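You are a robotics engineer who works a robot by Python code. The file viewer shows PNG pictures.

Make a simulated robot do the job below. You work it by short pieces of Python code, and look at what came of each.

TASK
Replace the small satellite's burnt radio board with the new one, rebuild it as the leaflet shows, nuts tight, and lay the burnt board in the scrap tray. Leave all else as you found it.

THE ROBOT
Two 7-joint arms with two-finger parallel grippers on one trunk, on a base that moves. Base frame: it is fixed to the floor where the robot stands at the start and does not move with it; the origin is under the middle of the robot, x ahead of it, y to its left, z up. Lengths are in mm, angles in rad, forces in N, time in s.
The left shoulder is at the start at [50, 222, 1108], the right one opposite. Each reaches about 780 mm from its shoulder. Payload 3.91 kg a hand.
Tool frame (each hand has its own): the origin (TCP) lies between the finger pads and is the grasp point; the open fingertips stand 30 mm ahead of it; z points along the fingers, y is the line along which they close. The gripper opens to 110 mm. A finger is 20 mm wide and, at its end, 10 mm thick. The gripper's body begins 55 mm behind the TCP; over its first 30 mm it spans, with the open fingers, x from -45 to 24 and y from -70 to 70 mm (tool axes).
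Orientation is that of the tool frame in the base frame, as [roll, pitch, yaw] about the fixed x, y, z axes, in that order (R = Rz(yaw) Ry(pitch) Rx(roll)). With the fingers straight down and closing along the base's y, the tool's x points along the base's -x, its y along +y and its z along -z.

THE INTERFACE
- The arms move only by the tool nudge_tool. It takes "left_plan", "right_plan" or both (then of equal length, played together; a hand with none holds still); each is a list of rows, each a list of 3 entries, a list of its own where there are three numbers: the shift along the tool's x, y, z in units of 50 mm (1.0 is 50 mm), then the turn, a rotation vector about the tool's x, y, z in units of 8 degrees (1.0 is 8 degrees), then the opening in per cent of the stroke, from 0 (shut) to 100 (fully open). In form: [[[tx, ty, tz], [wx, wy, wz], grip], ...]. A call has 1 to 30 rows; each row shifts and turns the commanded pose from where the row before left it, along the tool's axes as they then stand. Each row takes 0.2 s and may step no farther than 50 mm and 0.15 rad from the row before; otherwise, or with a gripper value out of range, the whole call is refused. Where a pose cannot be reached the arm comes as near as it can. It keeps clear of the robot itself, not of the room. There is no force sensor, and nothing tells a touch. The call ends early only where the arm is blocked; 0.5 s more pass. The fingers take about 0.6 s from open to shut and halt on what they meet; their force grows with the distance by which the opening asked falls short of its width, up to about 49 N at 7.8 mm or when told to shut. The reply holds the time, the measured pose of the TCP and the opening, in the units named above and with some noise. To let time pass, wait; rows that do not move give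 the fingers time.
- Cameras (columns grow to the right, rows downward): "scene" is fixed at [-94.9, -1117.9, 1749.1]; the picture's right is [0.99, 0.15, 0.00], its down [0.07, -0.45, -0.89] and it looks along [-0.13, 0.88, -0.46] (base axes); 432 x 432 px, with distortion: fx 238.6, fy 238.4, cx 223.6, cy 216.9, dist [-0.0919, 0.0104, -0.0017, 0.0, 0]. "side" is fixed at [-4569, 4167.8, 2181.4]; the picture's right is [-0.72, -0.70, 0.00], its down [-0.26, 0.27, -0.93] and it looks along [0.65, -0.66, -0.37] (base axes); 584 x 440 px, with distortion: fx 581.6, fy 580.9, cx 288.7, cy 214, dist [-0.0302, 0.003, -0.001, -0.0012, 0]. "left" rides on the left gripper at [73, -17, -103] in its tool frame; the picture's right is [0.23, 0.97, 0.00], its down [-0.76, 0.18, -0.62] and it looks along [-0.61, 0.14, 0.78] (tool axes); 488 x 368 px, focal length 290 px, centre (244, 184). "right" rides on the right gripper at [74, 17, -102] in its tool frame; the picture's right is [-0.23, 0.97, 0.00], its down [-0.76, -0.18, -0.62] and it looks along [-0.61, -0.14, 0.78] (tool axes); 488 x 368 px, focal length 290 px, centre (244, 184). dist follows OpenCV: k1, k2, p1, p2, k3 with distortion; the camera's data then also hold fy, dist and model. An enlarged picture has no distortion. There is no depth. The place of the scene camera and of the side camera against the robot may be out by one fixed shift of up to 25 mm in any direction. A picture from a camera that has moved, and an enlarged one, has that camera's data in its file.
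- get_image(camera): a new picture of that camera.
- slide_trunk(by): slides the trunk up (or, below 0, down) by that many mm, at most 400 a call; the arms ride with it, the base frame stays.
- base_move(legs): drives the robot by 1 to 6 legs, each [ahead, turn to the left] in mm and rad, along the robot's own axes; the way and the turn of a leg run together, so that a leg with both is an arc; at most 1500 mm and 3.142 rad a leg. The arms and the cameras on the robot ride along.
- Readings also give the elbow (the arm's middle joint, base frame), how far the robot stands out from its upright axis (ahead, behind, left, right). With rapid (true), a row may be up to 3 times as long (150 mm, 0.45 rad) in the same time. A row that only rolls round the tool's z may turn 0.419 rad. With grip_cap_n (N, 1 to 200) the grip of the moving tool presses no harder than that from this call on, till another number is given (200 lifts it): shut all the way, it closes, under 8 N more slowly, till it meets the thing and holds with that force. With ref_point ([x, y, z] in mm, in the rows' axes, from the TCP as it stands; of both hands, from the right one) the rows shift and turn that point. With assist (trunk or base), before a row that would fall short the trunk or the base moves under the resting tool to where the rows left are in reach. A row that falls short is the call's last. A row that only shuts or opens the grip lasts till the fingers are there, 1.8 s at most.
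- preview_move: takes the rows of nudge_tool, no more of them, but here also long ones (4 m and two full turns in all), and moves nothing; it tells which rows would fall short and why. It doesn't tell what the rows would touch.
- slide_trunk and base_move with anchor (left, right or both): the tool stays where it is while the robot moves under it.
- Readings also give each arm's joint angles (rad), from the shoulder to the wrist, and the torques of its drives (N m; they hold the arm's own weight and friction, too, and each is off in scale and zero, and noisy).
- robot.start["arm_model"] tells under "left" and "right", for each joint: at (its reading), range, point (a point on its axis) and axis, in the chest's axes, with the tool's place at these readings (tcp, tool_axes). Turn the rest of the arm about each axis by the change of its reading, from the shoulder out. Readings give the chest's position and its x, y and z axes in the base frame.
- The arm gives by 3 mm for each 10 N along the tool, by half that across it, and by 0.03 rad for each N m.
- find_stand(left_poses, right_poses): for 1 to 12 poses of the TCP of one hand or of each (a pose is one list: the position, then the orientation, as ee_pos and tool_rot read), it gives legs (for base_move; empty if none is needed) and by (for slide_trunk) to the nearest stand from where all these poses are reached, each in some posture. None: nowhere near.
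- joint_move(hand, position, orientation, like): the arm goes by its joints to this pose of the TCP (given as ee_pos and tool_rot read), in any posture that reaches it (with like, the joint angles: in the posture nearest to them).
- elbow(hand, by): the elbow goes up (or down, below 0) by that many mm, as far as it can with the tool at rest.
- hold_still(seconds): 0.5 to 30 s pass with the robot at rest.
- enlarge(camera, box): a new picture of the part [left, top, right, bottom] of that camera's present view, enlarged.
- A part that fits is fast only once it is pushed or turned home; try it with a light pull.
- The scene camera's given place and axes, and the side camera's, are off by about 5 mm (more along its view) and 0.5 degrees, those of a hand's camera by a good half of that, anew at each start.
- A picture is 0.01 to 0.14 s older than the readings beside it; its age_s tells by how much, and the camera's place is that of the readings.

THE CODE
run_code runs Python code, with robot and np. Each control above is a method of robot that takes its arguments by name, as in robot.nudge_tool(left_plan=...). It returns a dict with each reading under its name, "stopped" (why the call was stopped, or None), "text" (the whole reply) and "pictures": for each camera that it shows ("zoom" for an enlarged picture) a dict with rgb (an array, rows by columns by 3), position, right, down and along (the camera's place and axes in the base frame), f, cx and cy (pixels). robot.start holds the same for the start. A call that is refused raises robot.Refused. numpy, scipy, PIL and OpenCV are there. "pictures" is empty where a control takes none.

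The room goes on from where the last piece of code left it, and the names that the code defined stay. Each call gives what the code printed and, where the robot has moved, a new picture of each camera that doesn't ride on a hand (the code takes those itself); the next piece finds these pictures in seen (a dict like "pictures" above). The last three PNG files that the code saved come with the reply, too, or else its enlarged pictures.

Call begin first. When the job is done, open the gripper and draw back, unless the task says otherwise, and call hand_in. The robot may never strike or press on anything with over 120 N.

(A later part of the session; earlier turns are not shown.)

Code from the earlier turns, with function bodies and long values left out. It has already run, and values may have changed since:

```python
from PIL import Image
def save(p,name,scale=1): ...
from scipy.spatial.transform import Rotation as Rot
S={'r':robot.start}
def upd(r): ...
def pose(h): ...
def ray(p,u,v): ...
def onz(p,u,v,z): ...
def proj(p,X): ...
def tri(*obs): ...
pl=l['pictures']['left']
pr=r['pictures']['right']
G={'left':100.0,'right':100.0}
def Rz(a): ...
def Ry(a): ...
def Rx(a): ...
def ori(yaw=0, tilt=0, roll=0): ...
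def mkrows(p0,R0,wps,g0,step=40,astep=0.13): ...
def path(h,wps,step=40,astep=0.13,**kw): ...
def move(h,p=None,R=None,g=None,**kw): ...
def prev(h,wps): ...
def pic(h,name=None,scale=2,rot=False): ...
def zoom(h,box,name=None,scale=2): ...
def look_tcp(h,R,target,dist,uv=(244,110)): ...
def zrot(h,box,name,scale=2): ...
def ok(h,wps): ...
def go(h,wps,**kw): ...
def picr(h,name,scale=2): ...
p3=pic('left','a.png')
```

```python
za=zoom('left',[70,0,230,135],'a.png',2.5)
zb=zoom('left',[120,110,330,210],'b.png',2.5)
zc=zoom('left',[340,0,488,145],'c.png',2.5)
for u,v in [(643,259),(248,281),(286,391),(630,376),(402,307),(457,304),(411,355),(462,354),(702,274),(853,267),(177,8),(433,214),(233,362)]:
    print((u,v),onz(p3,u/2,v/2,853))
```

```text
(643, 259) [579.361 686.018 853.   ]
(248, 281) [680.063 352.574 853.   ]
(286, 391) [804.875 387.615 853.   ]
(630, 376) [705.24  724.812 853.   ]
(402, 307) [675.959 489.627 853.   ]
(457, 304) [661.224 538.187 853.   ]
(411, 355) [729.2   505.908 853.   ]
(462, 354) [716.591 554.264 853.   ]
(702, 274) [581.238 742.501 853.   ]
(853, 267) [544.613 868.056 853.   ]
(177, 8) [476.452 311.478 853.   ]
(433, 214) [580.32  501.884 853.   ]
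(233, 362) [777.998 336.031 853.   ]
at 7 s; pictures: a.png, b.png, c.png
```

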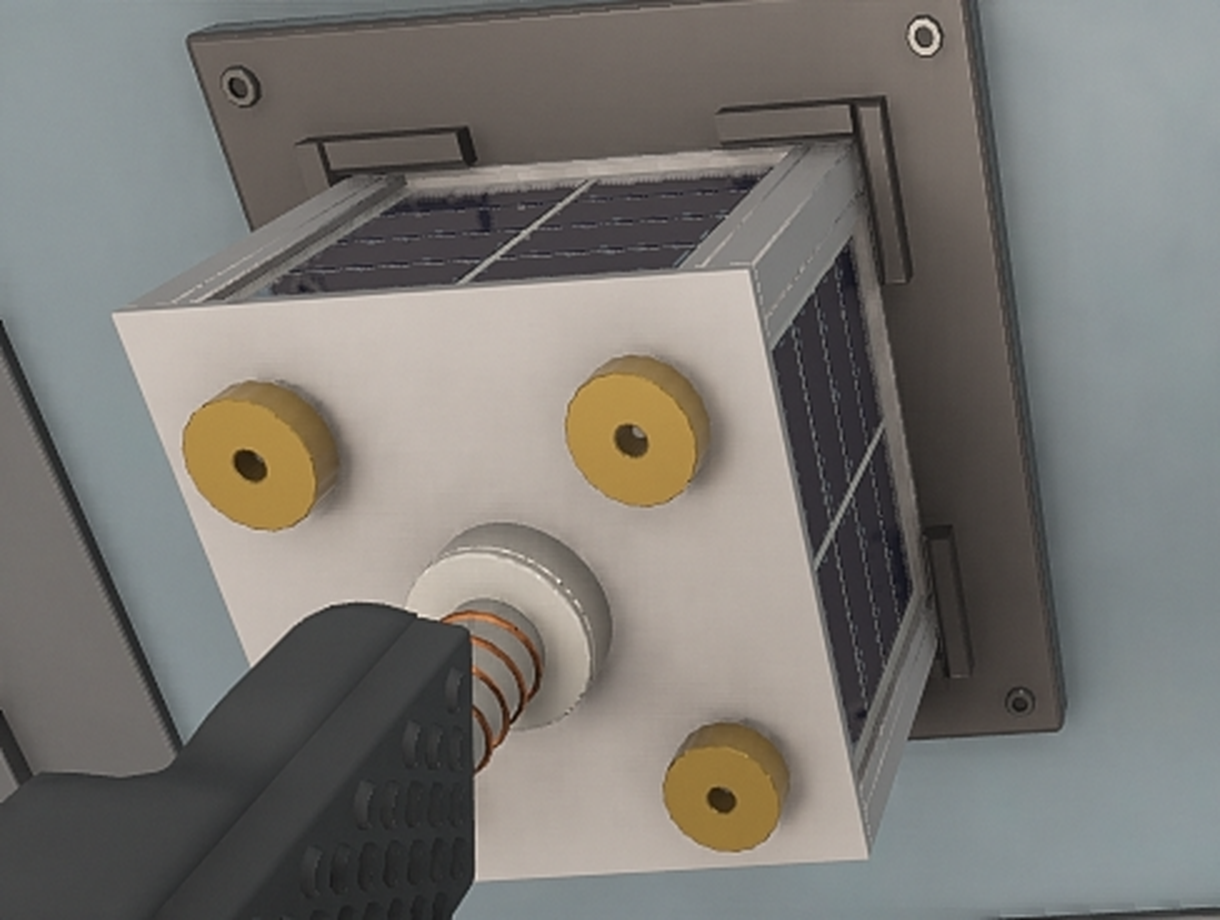

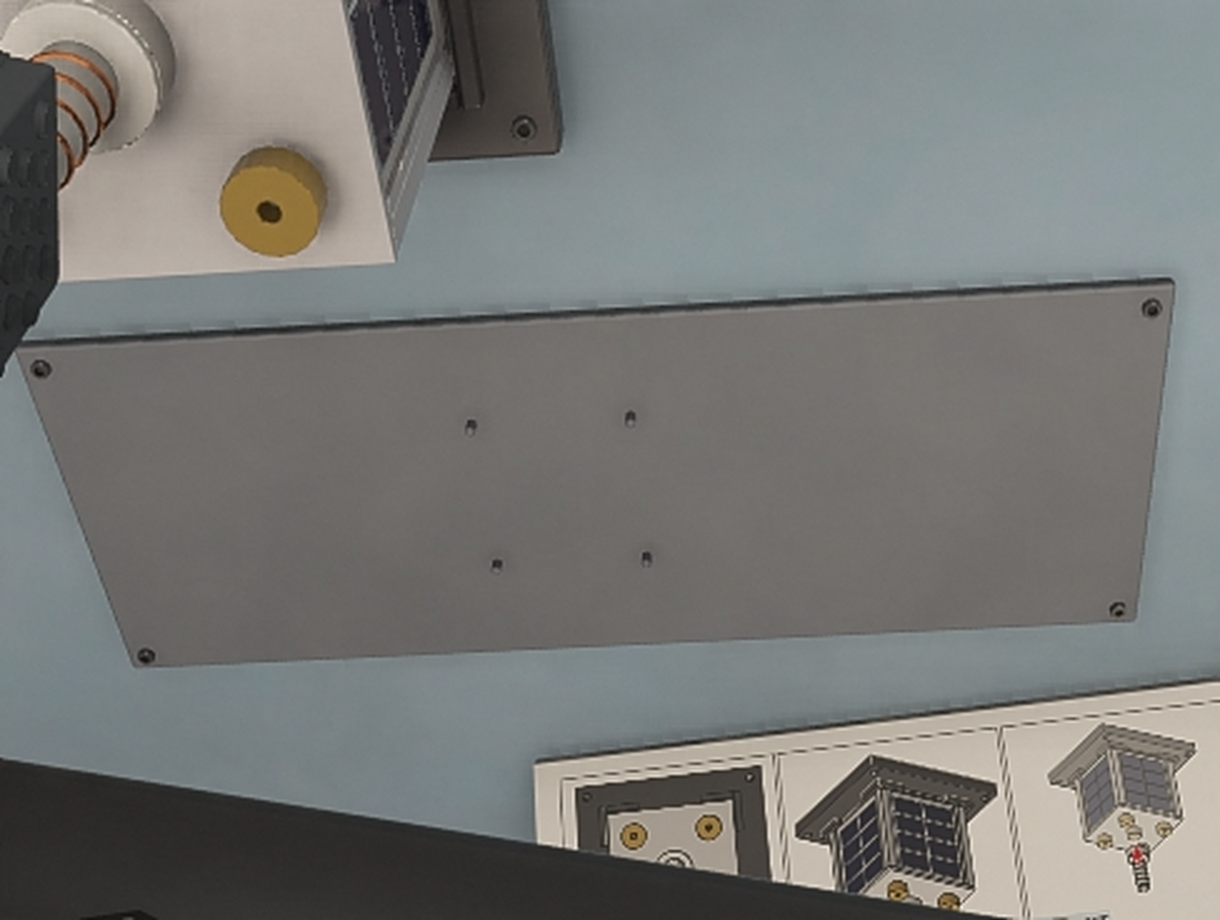

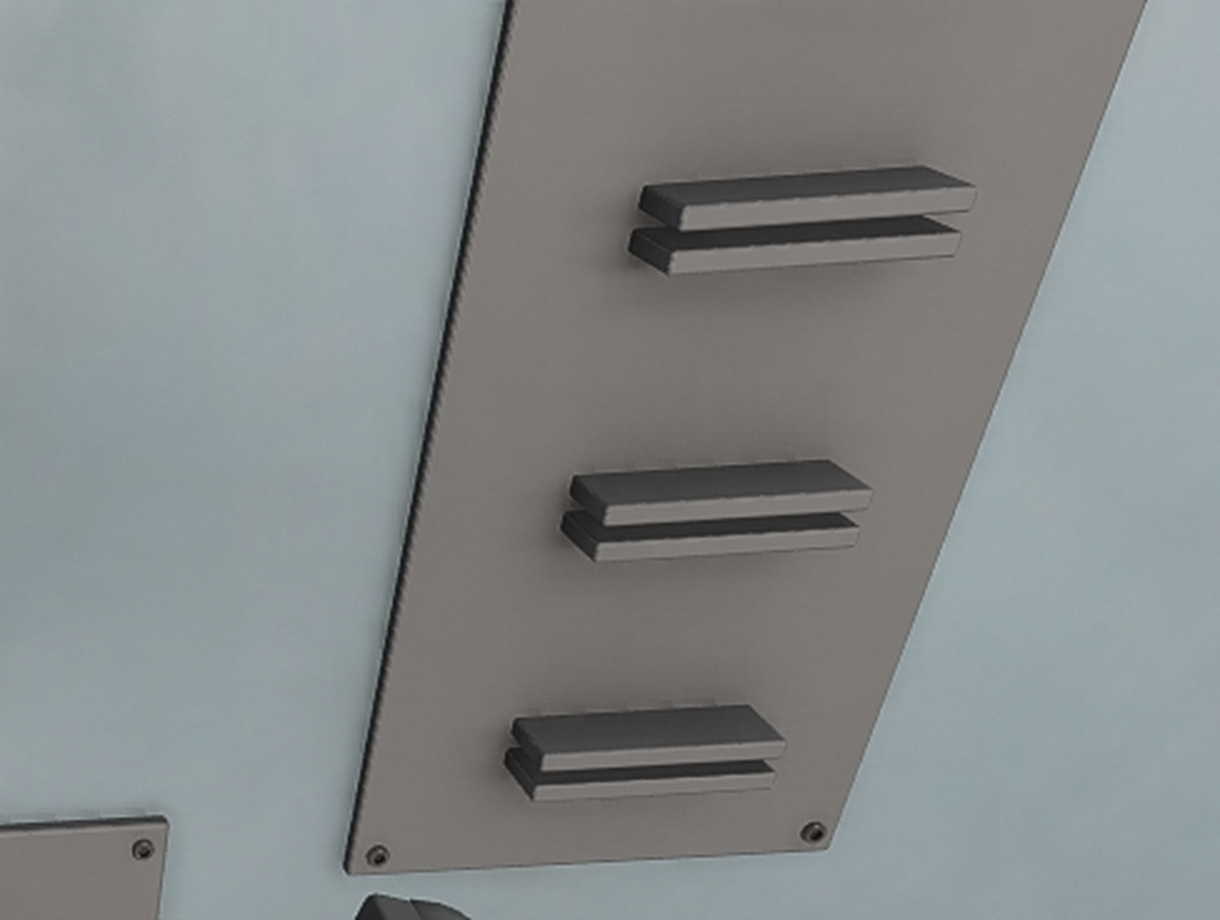

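```python
A=16.7
def uv(X): 
    c,s=np.cos(np.radians(A)),np.sin(np.radians(A));return np.array([c*X[0]+s*X[1],-s*X[0]+c*X[1],X[2]])
def xy(U):
    c,s=np.cos(np.radians(A)),np.sin(np.radians(A));return np.array([c*U[0]-s*U[1],s*U[0]+c*U[1],U[2]])
for u,v in [(0,226),(300,208),(976,168)]: print('edge',uv(onz(pl,u/2,v/2,850)))
for u,v in [(300,338),(600,175),(900,5)]: print('edge',uv(onz(pr,u/2,v/2,850)))
for u,v in [(445,307),(905,75),(660,403)]: print('mat',uv(onz(pr,u/2,v/2,853)))
for u,v in [(435,343),(303,412)]: print('tray',uv(onz(pr,u/2,v/2,870)))
print('nuts',tri((pl,546/2,460/2),(za,632/2.5,440/2.5)))
X,e=tri((pl,577/2,423/2),(za,750/2.5,268/2.5));print('corner',uv(X),e)
X,e=tri((pl,420/2,428/2),(za,113/2.5,314/2.5));print('corner',uv(X),e)
for u,v in [(250,466),(632,440),(722,799)]: print('nut',uv(onz(za,u/2.5,v/2.5,1005)))
r=upd(robot.slide_trunk(by=120));print(r['text'])
```

```text
edge [ 471.944 -107.559  850.   ]
edge [471.482 110.455 850.   ]
edge [470.896 570.396 850.   ]
edge [ 481.772 -342.942  850.   ]
edge [478.835 -81.619 850.   ]
edge [473.126 101.5   850.   ]
mat [ 513.381 -224.815  853.   ]
mat [511.894  98.717 853.   ]
mat [ 690.443 -115.049  853.   ]
tray [ 528.402 -242.297  870.   ]
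tray [ 533.446 -378.359  870.   ]
nuts (array([487.149, 429.431, 987.885]), [1.07, 1.07])
corner [569.603 291.682 976.44 ] [0.81, 0.81]
corner [570.269 192.414 974.713] [1.32, 1.32]
nut [ 586.09   218.908 1005.   ]
nut [ 585.852  275.744 1005.   ]
nut [ 642.487  275.955 1005.   ]
time_s: 9.3
left_ee_pos: [449.7, 518.4, 1319.0]
left_tool_rot: [3.138, 0.003, -3.141]
left_gripper_width: 110.0
left_joint angles: [-0.745, 2.356, 0.897, 0.588, 1.911, -2.004, -0.314]
left_joint torques: [14.8, 10.54, 3.74, -1.37, -0.04, 0.04, 0.01]
left_elbow: [211.1, 423.6, 1382.5]
right_ee_pos: [404.1, 2.2, 1244.9]
right_tool_rot: [-3.141, -0.001, -3.14]
right_gripper_width: 110.0
right_joint angles: [1.848, 0.157, -1.218, 1.431, -1.332, 1.99, -1.768]
right_joint torques: [12.34, 0.92, 5.57, -0.86, 0.09, 0.06, 0.18]
right_elbow: [331.7, -249.2, 1314.6]
trunk travel left (down, up): [-470.0, 12.0]
robot x, y, heading: [0.3, 1.3, -0.001]
stands out: [495.0, 293.0, 590.0, 316.0]
chest position: [0.3, 0.2, 1227.5]
chest axes: [[1.0, 0.0, -0.0003], [0.0, 1.0, -0.0001], [0.0003, 0.0001, 1.0]]
at 9 s; pictures: scene, side
```

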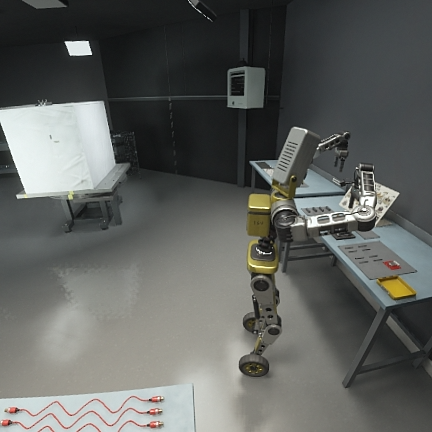

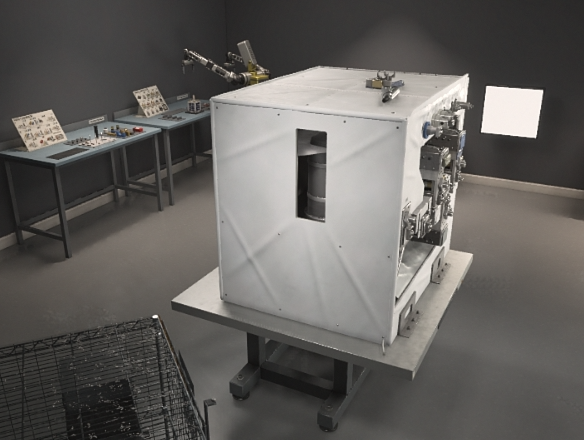

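```python
zs=zoom('scene',[200,180,400,390],'a.png',2)
def ony(p,u,v,y):
    o,d=ray(p,u,v);return o+d*(y-o[1])/d[1]
for X in [(0,0,0),(0,-200,0),(100,0,850),(200,0,850),(100,-150,850),(200,-150,850),(200,-150,400)]: print(X,proj(zs,X)*2)
print(robot.find_stand(left_poses=[list(xy([843,300,890]))+[np.pi,0,np.pi+np.radians(A)],list(xy([730,610,1050]))+[np.pi,0,np.pi+np.radians(A)],list(xy([620,242,1100]))+[np.pi,0,np.pi+np.radians(A)]],right_poses=[list(xy([620,242,1100]))+[np.pi,0,np.pi+np.radians(A)],list(xy([740,-170,890]))+[np.pi,0,np.pi+np.radians(A)]])['text'])
```

```text
(0, 0, 0) [239.543 667.883]
(0, -200, 0) [237.547 775.844]
(100, 0, 850) [340.767 339.596]
(200, 0, 850) [407.298 345.791]
(100, -150, 850) [349.621 409.042]
(200, -150, 850) [423.408 416.634]
(200, -150, 400) [378.535 623.848]
legs: [[0.0, 0.644], [375.0, 0.0], [0.0, -0.382]]
by: 0.0
at 9 s; pictures: scene, side, a.png
```

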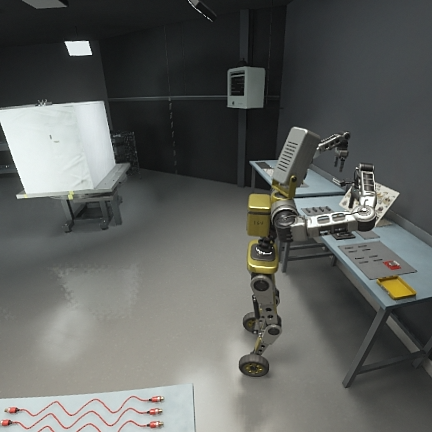

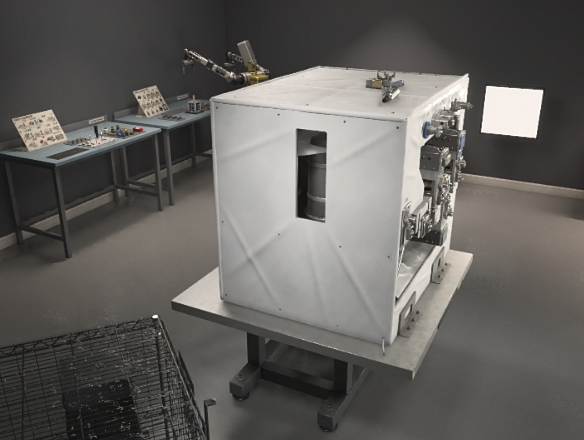

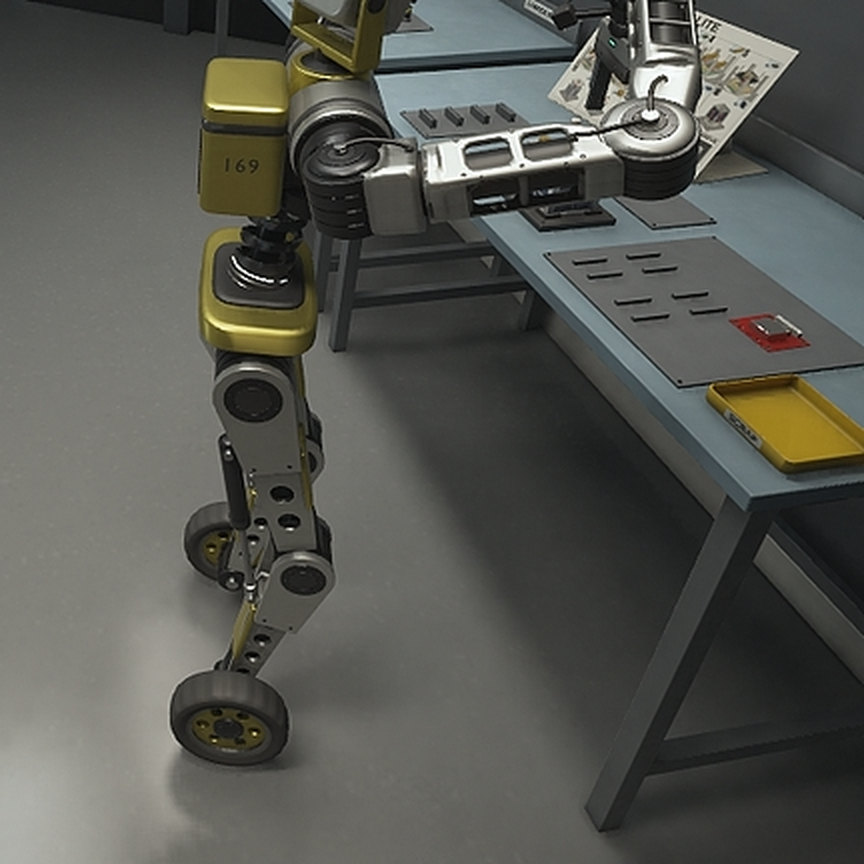

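```python
go('left',[([380,330,1230],ori(0,0))])
T=xy([270,170,0]);a=np.arctan2(T[1]-1.3,T[0]-0.3);d=np.hypot(T[0]-.3,T[1]-1.3)
r=upd(robot.base_move(legs=[[0,float(a)],[float(d),0],[0,float(np.radians(A)-a)]]));print(r['text'])
print(uv(r['robot x, y, heading'][:2]+[0]),np.degrees(r['robot x, y, heading'][2]))
```

```text
left at [ 378.   332.2 1232.8] err [-2.   2.2  2.8] rot err [-0.091  0.114  0.149] w 110.0
time_s: 17.4
left_ee_pos: [475.5, 670.1, 1232.6]
left_tool_rot: [-3.14, -0.004, -2.843]
left_gripper_width: 110.0
left_joint angles: [-0.37, 2.143, 0.682, 1.785, 2.147, -1.674, 0.543]
left_joint torques: [10.84, 8.87, 6.64, -2.15, 0.02, 0.12, 0.02]
left_elbow: [196.9, 723.3, 1381.8]
right_ee_pos: [595.2, 359.8, 1247.5]
right_tool_rot: [-3.141, 0.0, -2.847]
right_gripper_width: 110.0
right_joint angles: [1.847, 0.157, -1.218, 1.433, -1.333, 1.988, -1.766]
right_joint torques: [11.27, 1.8, 5.18, -0.48, 0.01, -0.06, 0.19]
right_elbow: [604.7, 95.6, 1316.0]
trunk travel left (down, up): [-470.0, 12.0]
robot x, y, heading: [207.5, 242.2, 0.297]
stands out: [448.0, 293.0, 539.0, 317.0]
chest position: [209.2, 241.5, 1228.5]
chest axes: [[0.957, 0.2902, 0.0], [-0.2902, 0.957, 0.0001], [0.0001, -0.0001, 1.0]]
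[268.347 172.357   0.   ] 17.01684651538545
at 17 s; pictures: scene, side
```

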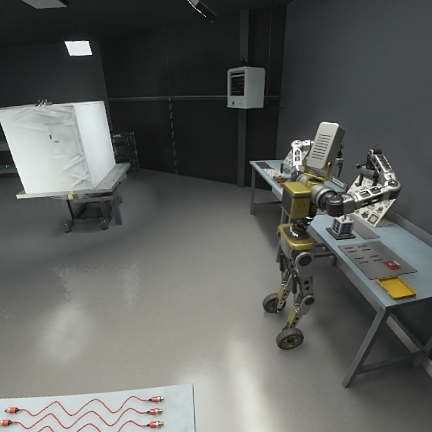

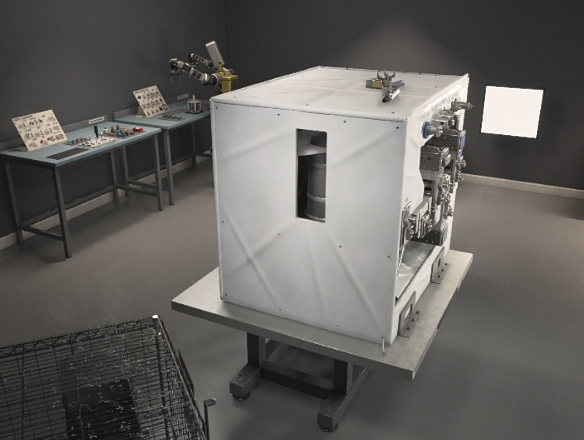

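```python
RB=Rz(A)  # bench -> base
def pose(h,r=None):
    r=r or S['r'];return RB.T@np.array(r[h+'_ee_pos'],float),RB.T@Rot.from_euler('xyz',r[h+'_tool_rot']).as_matrix()
def conv(p):
    q=dict(p)
    for k in ('position','right','down','along'): q[k]=RB.T@np.array(p[k],float)
    return q
def pic(h,name=None,scale=2):
    p=conv(robot.get_image(camera=h)['pictures'][h]);p['h']=h
    if name: save(p,name,scale)
    return p
def zoom(h,box,name=None,scale=2):
    p=conv(robot.enlarge(camera=h,box=[int(b) for b in box])['pictures']['zoom']);p['h']=h
    if name: save(p,name,scale)
    return p
Z=[[0,0,0],[0,0,0],100]
for i in range(8):
    r=upd(robot.nudge_tool(left_plan=[Z]))
    print(r['time_s'],pose('left')[0],r['left_tool_rot'],pose('right')[0],r['right_tool_rot'],r['left_joint angles'],r['left_joint torques'])
for i in range(4):
    p=pic('left');print(p['position'],p['along'],p['f'])
```

```text
17.7 [ 648.034  505.293 1232.6  ] [-3.141, -0.003, -2.846] [ 673.392  173.616 1247.4  ] [-3.141, 0.0, -2.847] [-0.37, 2.142, 0.682, 1.785, 2.147, -1.674, 0.543] [10.1, 9.0, 6.44, -2.24, -0.02, 0.12, 0.01]
18.0 [ 648.034  505.293 1232.6  ] [-3.141, -0.003, -2.846] [ 673.392  173.616 1247.4  ] [-3.141, 0.0, -2.849] [-0.37, 2.142, 0.682, 1.785, 2.147, -1.674, 0.543] [10.09, 9.33, 6.35, -2.25, -0.03, 0.13, -0.01]
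18.3 [ 648.034  505.293 1232.6  ] [-3.141, -0.003, -2.846] [ 673.392  173.616 1247.4  ] [-3.141, 0.0, -2.849] [-0.37, 2.142, 0.682, 1.785, 2.147, -1.674, 0.543] [9.96, 9.64, 6.58, -2.18, -0.01, 0.13, 0.0]
18.6 [ 648.034  505.293 1232.5  ] [-3.141, -0.003, -2.846] [ 673.392  173.616 1247.4  ] [-3.141, 0.0, -2.849] [-0.37, 2.142, 0.682, 1.785, 2.147, -1.674, 0.543] [10.28, 9.66, 6.34, -1.98, 0.01, 0.08, 0.01]
18.9 [ 648.034  505.293 1232.5  ] [-3.141, -0.003, -2.846] [ 673.392  173.616 1247.4  ] [-3.141, 0.0, -2.849] [-0.37, 2.142, 0.682, 1.785, 2.147, -1.674, 0.543] [10.57, 10.01, 6.29, -2.25, -0.03, 0.14, 0.03]
19.2 [ 648.034  505.293 1232.5  ] [-3.141, -0.003, -2.846] [ 673.392  173.616 1247.4  ] [-3.141, 0.0, -2.849] [-0.37, 2.142, 0.682, 1.785, 2.147, -1.674, 0.543] [10.4, 9.91, 6.38, -2.12, -0.04, 0.12, -0.01]
19.5 [ 648.034  505.293 1232.5  ] [-3.141, -0.003, -2.846] [ 673.392  173.616 1247.4  ] [-3.141, 0.0, -2.849] [-0.37, 2.142, 0.682, 1.785, 2.147, -1.674, 0.543] [10.54, 9.9, 6.48, -2.2, -0.02, 0.15, 0.03]
19.8 [ 648.034  505.293 1232.6  ] [-3.141, -0.003, -2.846] [ 673.392  173.616 1247.4  ] [-3.141, 0.0, -2.849] [-0.37, 2.142, 0.682, 1.785, 2.147, -1.674, 0.543] [10.47, 9.65, 6.59, -2.5, -0.02, 0.11, 0.0]
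[ 575.708  486.587 1335.1  ] [ 0.603  0.142 -0.785] 289.5
[ 575.708  486.587 1335.1  ] [ 0.603  0.142 -0.785] 289.5
[ 575.708  486.587 1335.1  ] [ 0.603  0.142 -0.785] 289.5
[ 575.708  486.587 1335.1  ] [ 0.603  0.142 -0.785] 289.5
at 20 s; pictures: scene, side
```

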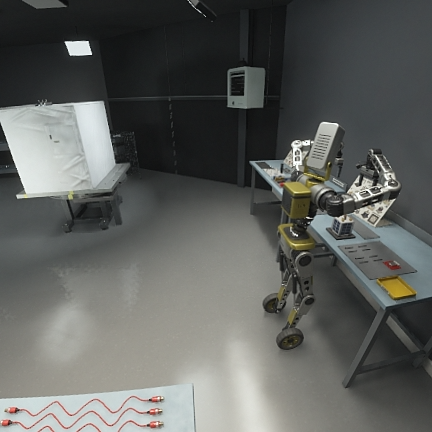

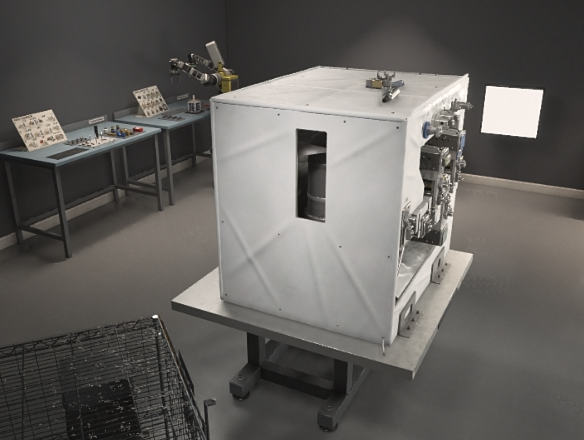

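```python
C={h:pose(h) for h in ('left','right')}
def sync(h): C[h]=pose(h)
def rerr(R,R1): return np.degrees(Rot.from_matrix(R@R1.T).as_rotvec())
def ok(h,wps):
    rows,_,_,_=mkrows(*C[h],wps,G[h],4000,1.5)
    r=robot.preview_move(**{h+'_plan':rows[:30]})
    if 'every row is in reach' not in r['text']: print(r['text']); return False
    return True
def path(h,wps,step=40,astep=0.13,quiet=False,**kw):
    rows,p1,R1,g=mkrows(*C[h],wps,G[h],step,astep)
    for i in range(0,len(rows),30):
        r=upd(robot.nudge_tool(**{h+'_plan':rows[i:i+30]},**kw))
        if r['stopped'] or 'short' in r['text']:
            print(r['text']); sync(h); G[h]=g; raise RuntimeError('stopped')
    G[h]=g;C[h]=(p1,R1)
    p,R=pose(h)
    if not quiet: print(h,'at',p.round(1),'err',(p-p1).round(2),'rot',rerr(R,R1).round(2),'w',r[h+'_gripper_width'])
    return r
def go(h,wps,**kw):
    if not ok(h,wps): raise RuntimeError('not reachable')
    return path(h,wps,**kw)
def wait(s=0.5): return upd(robot.hold_still(seconds=s))
def joints(h): print(h,S['r'][h+'_joint angles'],'elbow',uv(S['r'][h+'_elbow']).round())
go('right',[([520,-80,1200],ori(0,0))]);joints('right')
wait();print(pose('right')[0])
q1=pic('right','a.png')
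go('left',[([480,330,1200],ori(0,0))]);joints('left')
wait();print(pose('left')[0])
q2=pic('left','b.png')
```

```text
right at [ 520.9  -79.6 1199.9] err [ 0.88  0.36 -0.1 ] rot [-0.03 -0.    0.18] w 110.0
right [2.072, 1.257, -1.374, 2.365, -0.955, 1.904, -1.909] elbow [ 416. -326. 1283.]
[ 520.827  -79.832 1199.9  ]
left at [ 480.7  328.6 1199.1] err [ 0.71 -1.38 -0.9 ] rot [0.09 0.11 0.24] w 110.0
left [-0.204, 2.36, 0.962, 2.449, 2.527, -1.323, 1.236] elbow [ 376.  592. 1444.]
[ 481.14   329.017 1199.3  ]
at 25 s; pictures: scene, side, a.png, b.png
```

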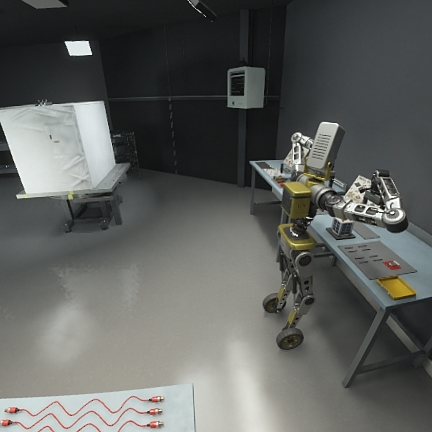

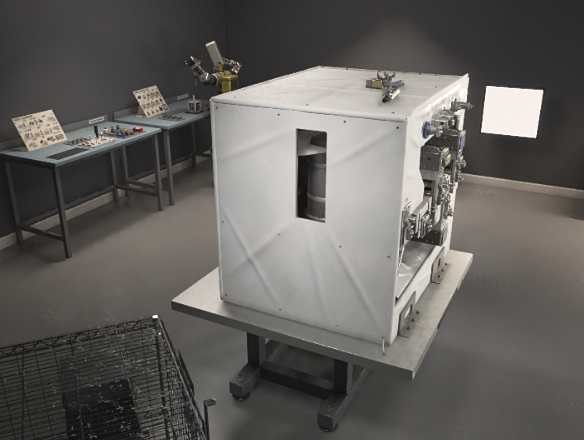

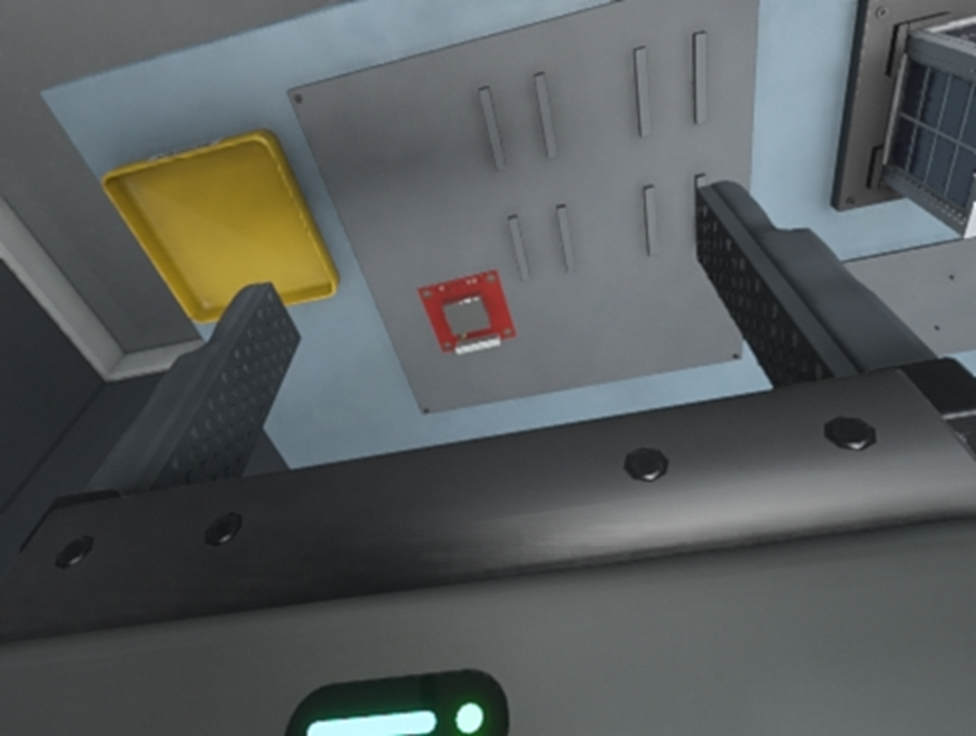

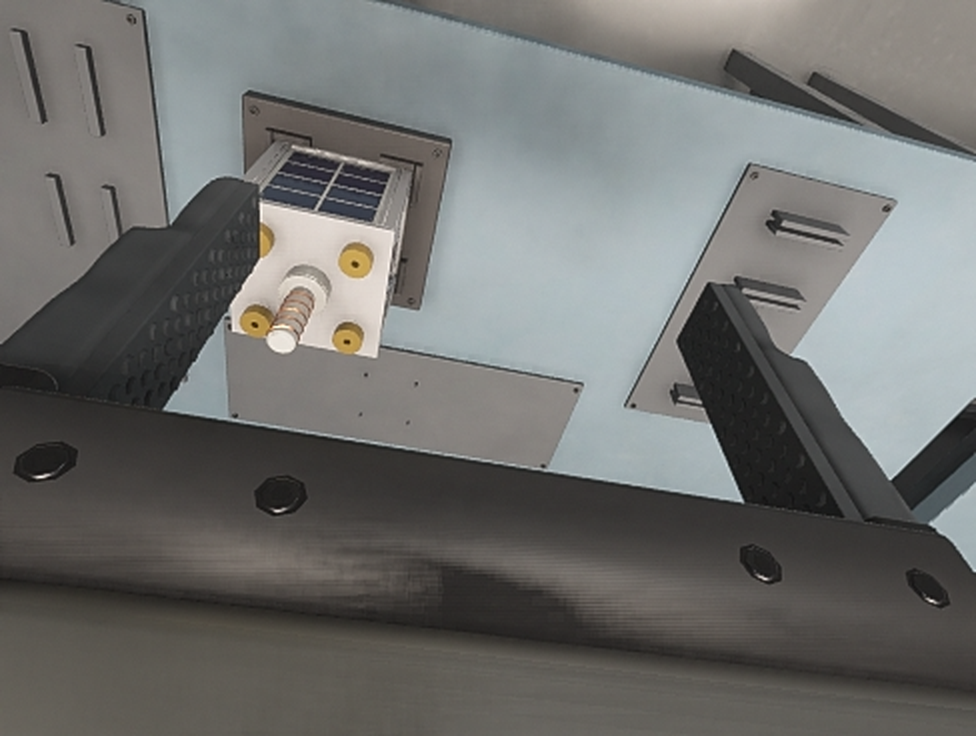

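```python
q3=zoom('left',[105,90,215,190],'a.png',2.5)
q4=zoom('right',[195,125,275,185],'b.png',2.5)
for z_ in (1030,1040,1050,1060,1070): print(onz(q2,141,170.5,z_))
for u,v in [(355,264),(255,324),(347,341)]: print('nut',onz(q2,u/2,v/2,988))
for u,v in [(418,288),(497,269),(515,339),(443,352)]: print('board',onz(q1,u/2,v/2,855))
for u,v in [(485,88),(499,168),(540,73),(551,158),(640,47),(645,136),(699,32),(700,124),(513,216),(524,279),(561,205),(568,270),(649,186),(652,255)]: print('rib',onz(q1,u/2,v/2,858))
for u,v in [(103,180),(270,128),(340,292),(197,325)]: print('tray',onz(q1,u/2,v/2,870))
```

```text
[ 624.707  240.755 1030.   ]
[ 616.728  243.36  1040.   ]
[ 608.749  245.964 1050.   ]
[ 600.769  248.568 1060.   ]
[ 592.79   251.172 1070.   ]
nut [589.371 272.014 988.   ]
nut [648.293 212.467 988.   ]
nut [648.287 272.032 988.   ]
board [ 690.7   -184.255  855.   ]
board [ 687.89  -111.711  855.   ]
board [ 764.811 -111.103  855.   ]
board [ 764.344 -181.907  855.   ]
rib [543.494 -88.739 858.   ]
rib [601.214 -91.143 858.   ]
rib [542.686 -49.161 858.   ]
rib [602.629 -50.966 858.   ]
rib [542.052  19.866 858.   ]
rib [602.239  19.711 858.   ]
rib [541.896  59.016 858.   ]
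rib [602.647  59.588 858.   ]
rib [641.915 -88.37  858.   ]
rib [701.168 -90.514 858.   ]
rib [641.401 -49.053 858.   ]
rib [700.989 -51.802 858.   ]
rib [641.44   20.522 858.   ]
rib [702.733  19.713 858.   ]
tray [ 538.653 -384.7    870.   ]
tray [ 532.089 -244.321  870.   ]
tray [ 671.176 -247.056  870.   ]
tray [ 674.581 -385.536  870.   ]
at 25 s; pictures: a.png, b.png
```

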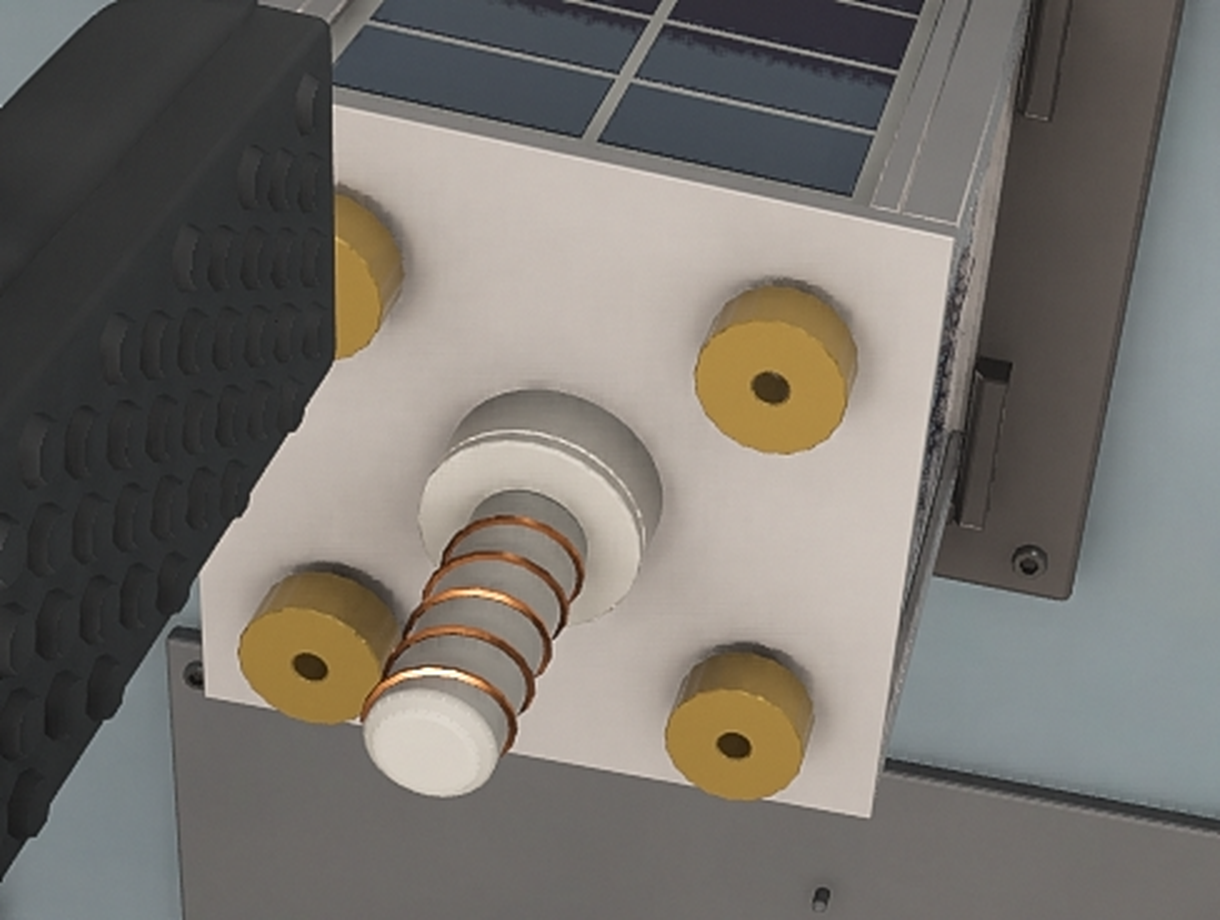

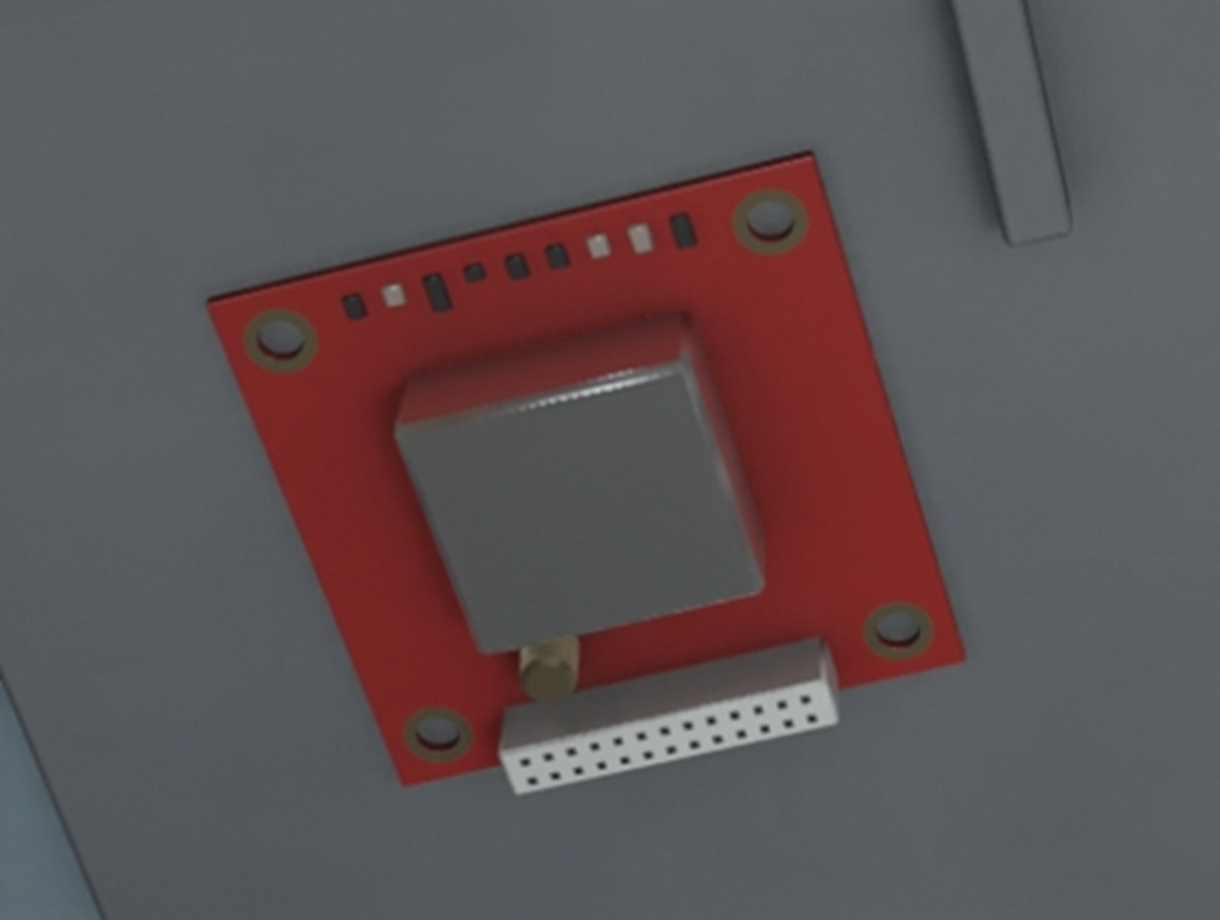

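```python
def zat(h,X,p0=None,w=82):
    # enlarged picture round the 3D point X
    if p0 is None: p0=pic(h)
    u,v=proj(p0,X);hh=w*368/488
    u=np.clip(u,w/2,488-w/2);v=np.clip(v,hh/2,368-hh/2)
    return zoom(h,[round(u-w/2),round(v-hh/2),round(u+w/2),round(v+hh/2)])
NUT=np.array([[589,212,988],[589,272,988],[649,272,988],[649,212,988]],float)
CAL={'left':[],'right':[]}
def calshot(h,pts):
    wait(0.5);p0=pic(h)
    zs=[zat(h,X,p0) for X in pts]
    CAL[h].append(dict(pose=pose(h),full=p0,zs=zs,q=S['r'][h+'_joint angles']))
go('left',[([600,242,1150],ori(0,0))])
for P,R in [([610,242,1090],ori(0)),([619,242,1090],ori(45)),([619,242,1090],ori(90)),([619,242,1090],ori(135)),([619,242,1090],ori(45)),([619,242,1090],ori(-45)),([619,242,1090],ori(-90))]:
    if ok('left',[(P,R)]):
        path('left',[(P,R)],astep=0.14);calshot('left',NUT);joints('left')
def sheet(ims,name,cols=4,scale=1):
    ims=[i if isinstance(i,np.ndarray) else i['rgb'] for i in ims]
    H=max(i.shape[0] for i in ims);W=max(i.shape[1] for i in ims);n=len(ims);rows=(n+cols-1)//cols
    out=np.zeros((rows*H,cols*W,3),np.uint8)
    for k,i in enumerate(ims): out[k//cols*H:k//cols*H+i.shape[0],k%cols*W:k%cols*W+i.shape[1]]=i
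    im=Image.fromarray(out)
    if scale!=1: im=im.resize((int(im.width*scale),int(im.height*scale)),Image.LANCZOS)
    im.save(name)
sheet([c['full'] for c in CAL['left']],'a.png',3)
sheet([z for c in CAL['left'] for z in c['zs']],'b.png',4,0.5)
```

```text
left hand would fall short: row 1 (row 1: joint 1, 2 at its end (1 is at the shoulder); short by 20.0 mm and 0.0 rad; another posture of the arm reaches the last pose; with assist the robot looks for a place from which the rows are in reach)
Traceback (most recent call last):
  File "code16", line 14, in <module>
    go('left',[([600,242,1150],ori(0,0))])
    ~~^^^^^^^^^^^^^^^^^^^^^^^^^^^^^^^^^^^^
  File "code14", line 21, in go
    if not ok(h,wps): raise RuntimeError('not reachable')
                      ^^^^^^^^^^^^^^^^^^^^^^^^^^^^^^^^^^^
RuntimeError: not reachable
at 25 s; pictures: scene, side
```

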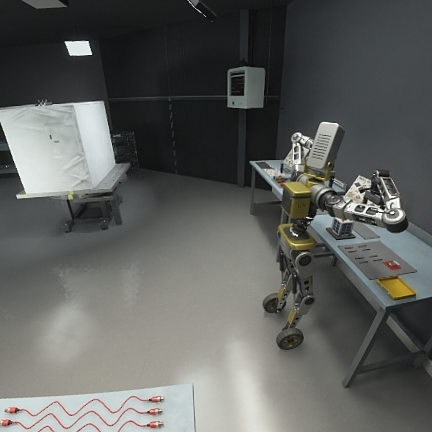

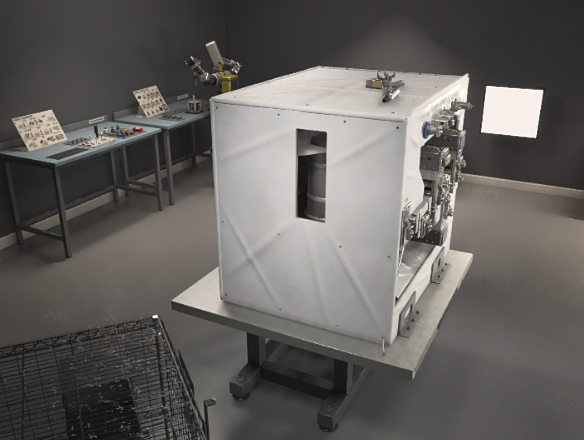

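```python
from scipy.optimize import least_squares
AM=robot.start['arm_model']
def chest():
    r=S['r'];return RB.T@np.array(r['chest position']),RB.T@np.array(r['chest axes']).T
def fk(h,q,allp=False):
    m=AM[h];R=np.eye(3);t=np.zeros(3);pts=[]
    for i in range(7):
        a=np.array(m['axis'][i]);a=a/np.linalg.norm(a);p=np.array(m['point'][i]);pts.append(R@p+t)
        Ri=Rot.from_rotvec(a*(q[i]-m['at'][i])).as_matrix()
        t=R@(p-Ri@p)+t;R=R@Ri
    c,Rc=chest()
    P=Rc@(R@np.array(m['tcp'])+t)+c;RR=Rc@R@np.array(m['tool_axes']).T
    if allp: return P,RR,np.array([Rc@p+c for p in pts])
    return P,RR
for h in ('left','right'):
    P,R=fk(h,S['r'][h+'_joint angles']);print(P,pose(h)[0],rerr(R,pose(h)[1]))
def ik(h,P,R,q0,w=1.0):
    lim=np.array(AM[h]['range']);mid=lim.mean(1);half=(lim[:,1]-lim[:,0])/2
    def f(q):
        p,r=fk(h,q);x=(q-mid)/half
        return np.r_[(p-P),200*Rot.from_matrix(r@R.T).as_rotvec(),w*x[:6]**3]
    s=least_squares(f,np.clip(q0,lim[:,0]+.01,lim[:,1]-.01),bounds=(lim[:,0],lim[:,1]))
    return s.x,np.linalg.norm(s.fun[:6]),np.min(np.minimum(s.x-lim[:,0],lim[:,1]-s.x)[:6])
rng=np.random.default_rng(0)
for h,P in (('left',[619,242,1050]),('right',[619,242,1000])):
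    lim=np.array(AM[h]['range']);sol=[]
    for k in range(25):
        q,e,m=ik(h,np.array(P),ori(0),rng.uniform(lim[:,0],lim[:,1]))
        if e<0.5 and not any(np.abs(q-s).max()<0.1 for s in sol):
            sol.append(q);print(h,q,round(m,2),'elbow',fk(h,q,True)[2][3].round())
```

```text
[ 480.283  330.089 1199.338] [ 481.14   329.017 1199.3  ] [ 0.062 -0.101 -0.066]
[ 520.158  -78.826 1200.059] [ 520.855  -79.736 1199.9  ] [0.057 0.011 0.179]
left [ 1.815  0.514 -1.79   2.058 -1.426  1.387 -1.636] 0.46 elbow [ 581.  524. 1290.]
left [ 1.774  0.521 -1.746  2.058  1.693 -1.425  1.51 ] 0.45 elbow [ 582.  526. 1280.]
right [ 1.602  0.043 -1.729  1.683  1.585 -1.412  1.639] 0.44 elbow [ 618.  -43. 1235.]
right [ 1.651  0.034 -1.776  1.683 -1.512  1.361 -1.504] 0.44 elbow [ 618.  -41. 1249.]
at 25 s; pictures: none, as the robot has not moved
```

```python
def jmove(h,P,R,like):
    r=upd(robot.joint_move(hand=h,position=list(map(float,RB@np.array(P,float))),orientation=list(map(float,Rot.from_matrix(RB@R).as_euler('xyz'))),like=list(map(float,like))))
    wait();sync(h);print(h,pose(h)[0],rerr(pose(h)[1],R));joints(h);return r
q,e,m=ik('left',np.array([600,380,1200]),ori(0),np.array([1.774,0.521,-1.746,2.058,1.693,-1.425,1.51]));print(q,e,m)
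r=jmove('left',[600,380,1200],ori(0),q);print(r['text'])
```

```text
[ 2.195  0.98  -1.692  2.109  2.075 -1.735  1.147] 0.003112196149650891 0.2723327699072615
left [ 599.7    379.684 1199.   ] [-0.149  0.172  0.122]
left [2.119, 0.986, -1.602, 2.108, 2.056, -1.773, 1.168] elbow [ 473.  629. 1324.]
time_s: 29.9
left_ee_pos: [465.0, 536.2, 1199.1]
left_tool_rot: [-3.141, -0.003, -2.848]
left_gripper_width: 110.0
left_joint angles: [2.121, 0.988, -1.604, 2.11, 2.056, -1.775, 1.168]
left_joint torques: [10.38, -3.9, 6.27, -2.2, -0.17, 0.17, 0.02]
left_elbow: [272.3, 738.6, 1323.5]
right_ee_pos: [521.7, 73.3, 1199.9]
right_tool_rot: [-3.141, 0.0, -2.849]
right_gripper_width: 110.0
right_joint angles: [2.053, 1.255, -1.358, 2.368, -0.96, 1.906, -1.906]
right_joint torques: [5.21, -2.51, 3.74, -2.73, 0.03, -0.02, 0.23]
right_elbow: [494.7, -193.1, 1284.9]
trunk travel left (down, up): [-470.0, 12.0]
robot x, y, heading: [207.5, 242.3, 0.297]
stands out: [375.0, 293.0, 519.0, 561.0]
chest position: [208.1, 240.9, 1228.4]
chest axes: [[0.957, 0.2899, 0.0001], [-0.2899, 0.957, -0.0001], [-0.0001, 0.0001, 1.0]]
at 30 s; pictures: scene, side
```

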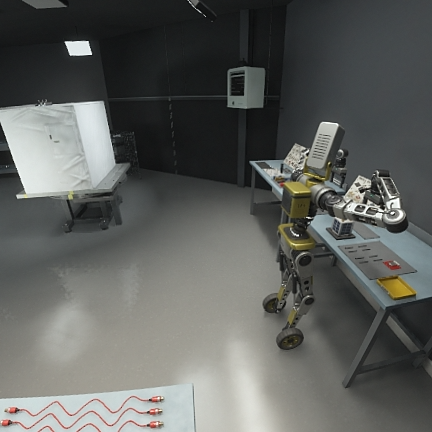

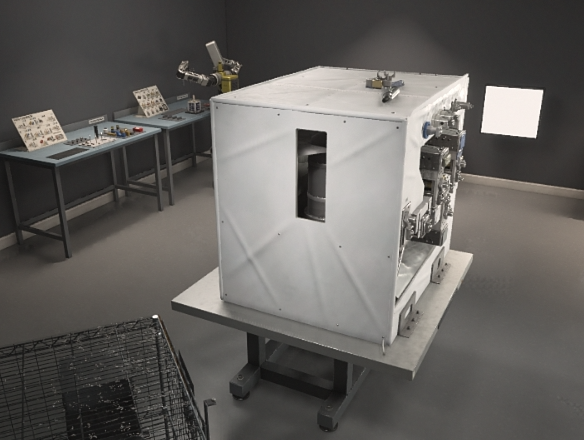

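```python
go('left',[([600,242,1150],ori(0,0))])
for P,R in [([610,242,1090],ori(0)),([619,242,1090],ori(45)),([619,242,1090],ori(90)),([619,242,1090],ori(135)),([619,242,1090],ori(180)),([600,242,1130],ori(90)),([619,242,1090],ori(-45)),([619,242,1090],ori(-75))]:
    if ok('left',[(P,R)]):
        path('left',[(P,R)],astep=0.14);calshot('left',NUT);joints('left')
def sheet(ims,name,cols=4,scale=1):
    ims=[i if isinstance(i,np.ndarray) else i['rgb'] for i in ims]
    H=max(i.shape[0] for i in ims);W=max(i.shape[1] for i in ims);n=len(ims);rows=(n+cols-1)//cols
    out=np.zeros((rows*H,cols*W,3),np.uint8)
    for k,i in enumerate(ims): out[k//cols*H:k//cols*H+i.shape[0],k%cols*W:k%cols*W+i.shape[1]]=i
    im=Image.fromarray(out)
    if scale!=1: im=im.resize((int(im.width*scale),int(im.height*scale)),Image.LANCZOS)
    im.save(name)
sheet([c['full'] for c in CAL['left']],'a.png',3)
sheet([z for c in CAL['left'] for z in c['zs']],'b.png',4,0.5)
```

```text
left at [ 600.3  240.8 1150.2] err [ 0.3  -1.25  0.2 ] rot [ 0.26 -0.23 -0.28] w 110.0
left at [ 610.4  241.4 1091.4] err [ 0.41 -0.63  1.4 ] rot [ 0.26 -0.12 -0.39] w 110.0
left [1.93, 0.522, -1.759, 2.08, 1.838, -1.421, 1.501] elbow [ 571.  525. 1321.]
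left at [ 618.4  241.5 1090.7] err [-0.62 -0.51  0.7 ] rot [ 0.43  0.1  -0.02] w 110.0
left [1.979, 0.503, -1.824, 2.044, 1.871, -1.379, 2.243] elbow [ 568.  518. 1332.]
left at [ 619.7  242.4 1090.2] err [0.71 0.45 0.2 ] rot [ 0.06 -0.09 -0.1 ] w 110.0
left [2.07, 0.485, -1.916, 2.046, 1.923, -1.297, 2.997] elbow [ 561.  517. 1353.]
left hand would fall short: row 1 (row 1: joint 3, 7 at its end (1 is at the shoulder); short by 1.0 mm and 0.192 rad; another posture of the arm reaches the last pose; with assist the robot looks for a place from which the rows are in reach)
left hand would fall short: row 1, 2 (row 1: joint 3, 7 at its end (1 is at the shoulder); short by 1.0 mm and 0.192 rad; another posture of the arm reaches the last pose; with assist the robot looks for a place from which the rows are in reach)
left at [ 599.3  242.3 1131.3] err [-0.69  0.3   1.3 ] rot [ 0.06 -0.32 -0.33] w 110.0
left [2.166, 0.504, -1.859, 2.08, 2.035, -1.351, 3.011] elbow [ 547.  521. 1375.]
left at [ 619.1  242.3 1089.4] err [ 0.14  0.3  -0.6 ] rot [ 0.23 -0.06 -0.21] w 110.0
left [1.873, 0.527, -1.703, 2.046, 1.81, -1.478, 0.702] elbow [ 574.  526. 1301.]
left at [ 619.4  242.  1089.6] err [ 0.37  0.02 -0.4 ] rot [ 0.15 -0.35 -0.46] w 110.0
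left [1.833, 0.532, -1.667, 2.047, 1.784, -1.503, 0.18] elbow [ 576.  530. 1295.]
at 44 s; pictures: scene, side, a.png, b.png
```

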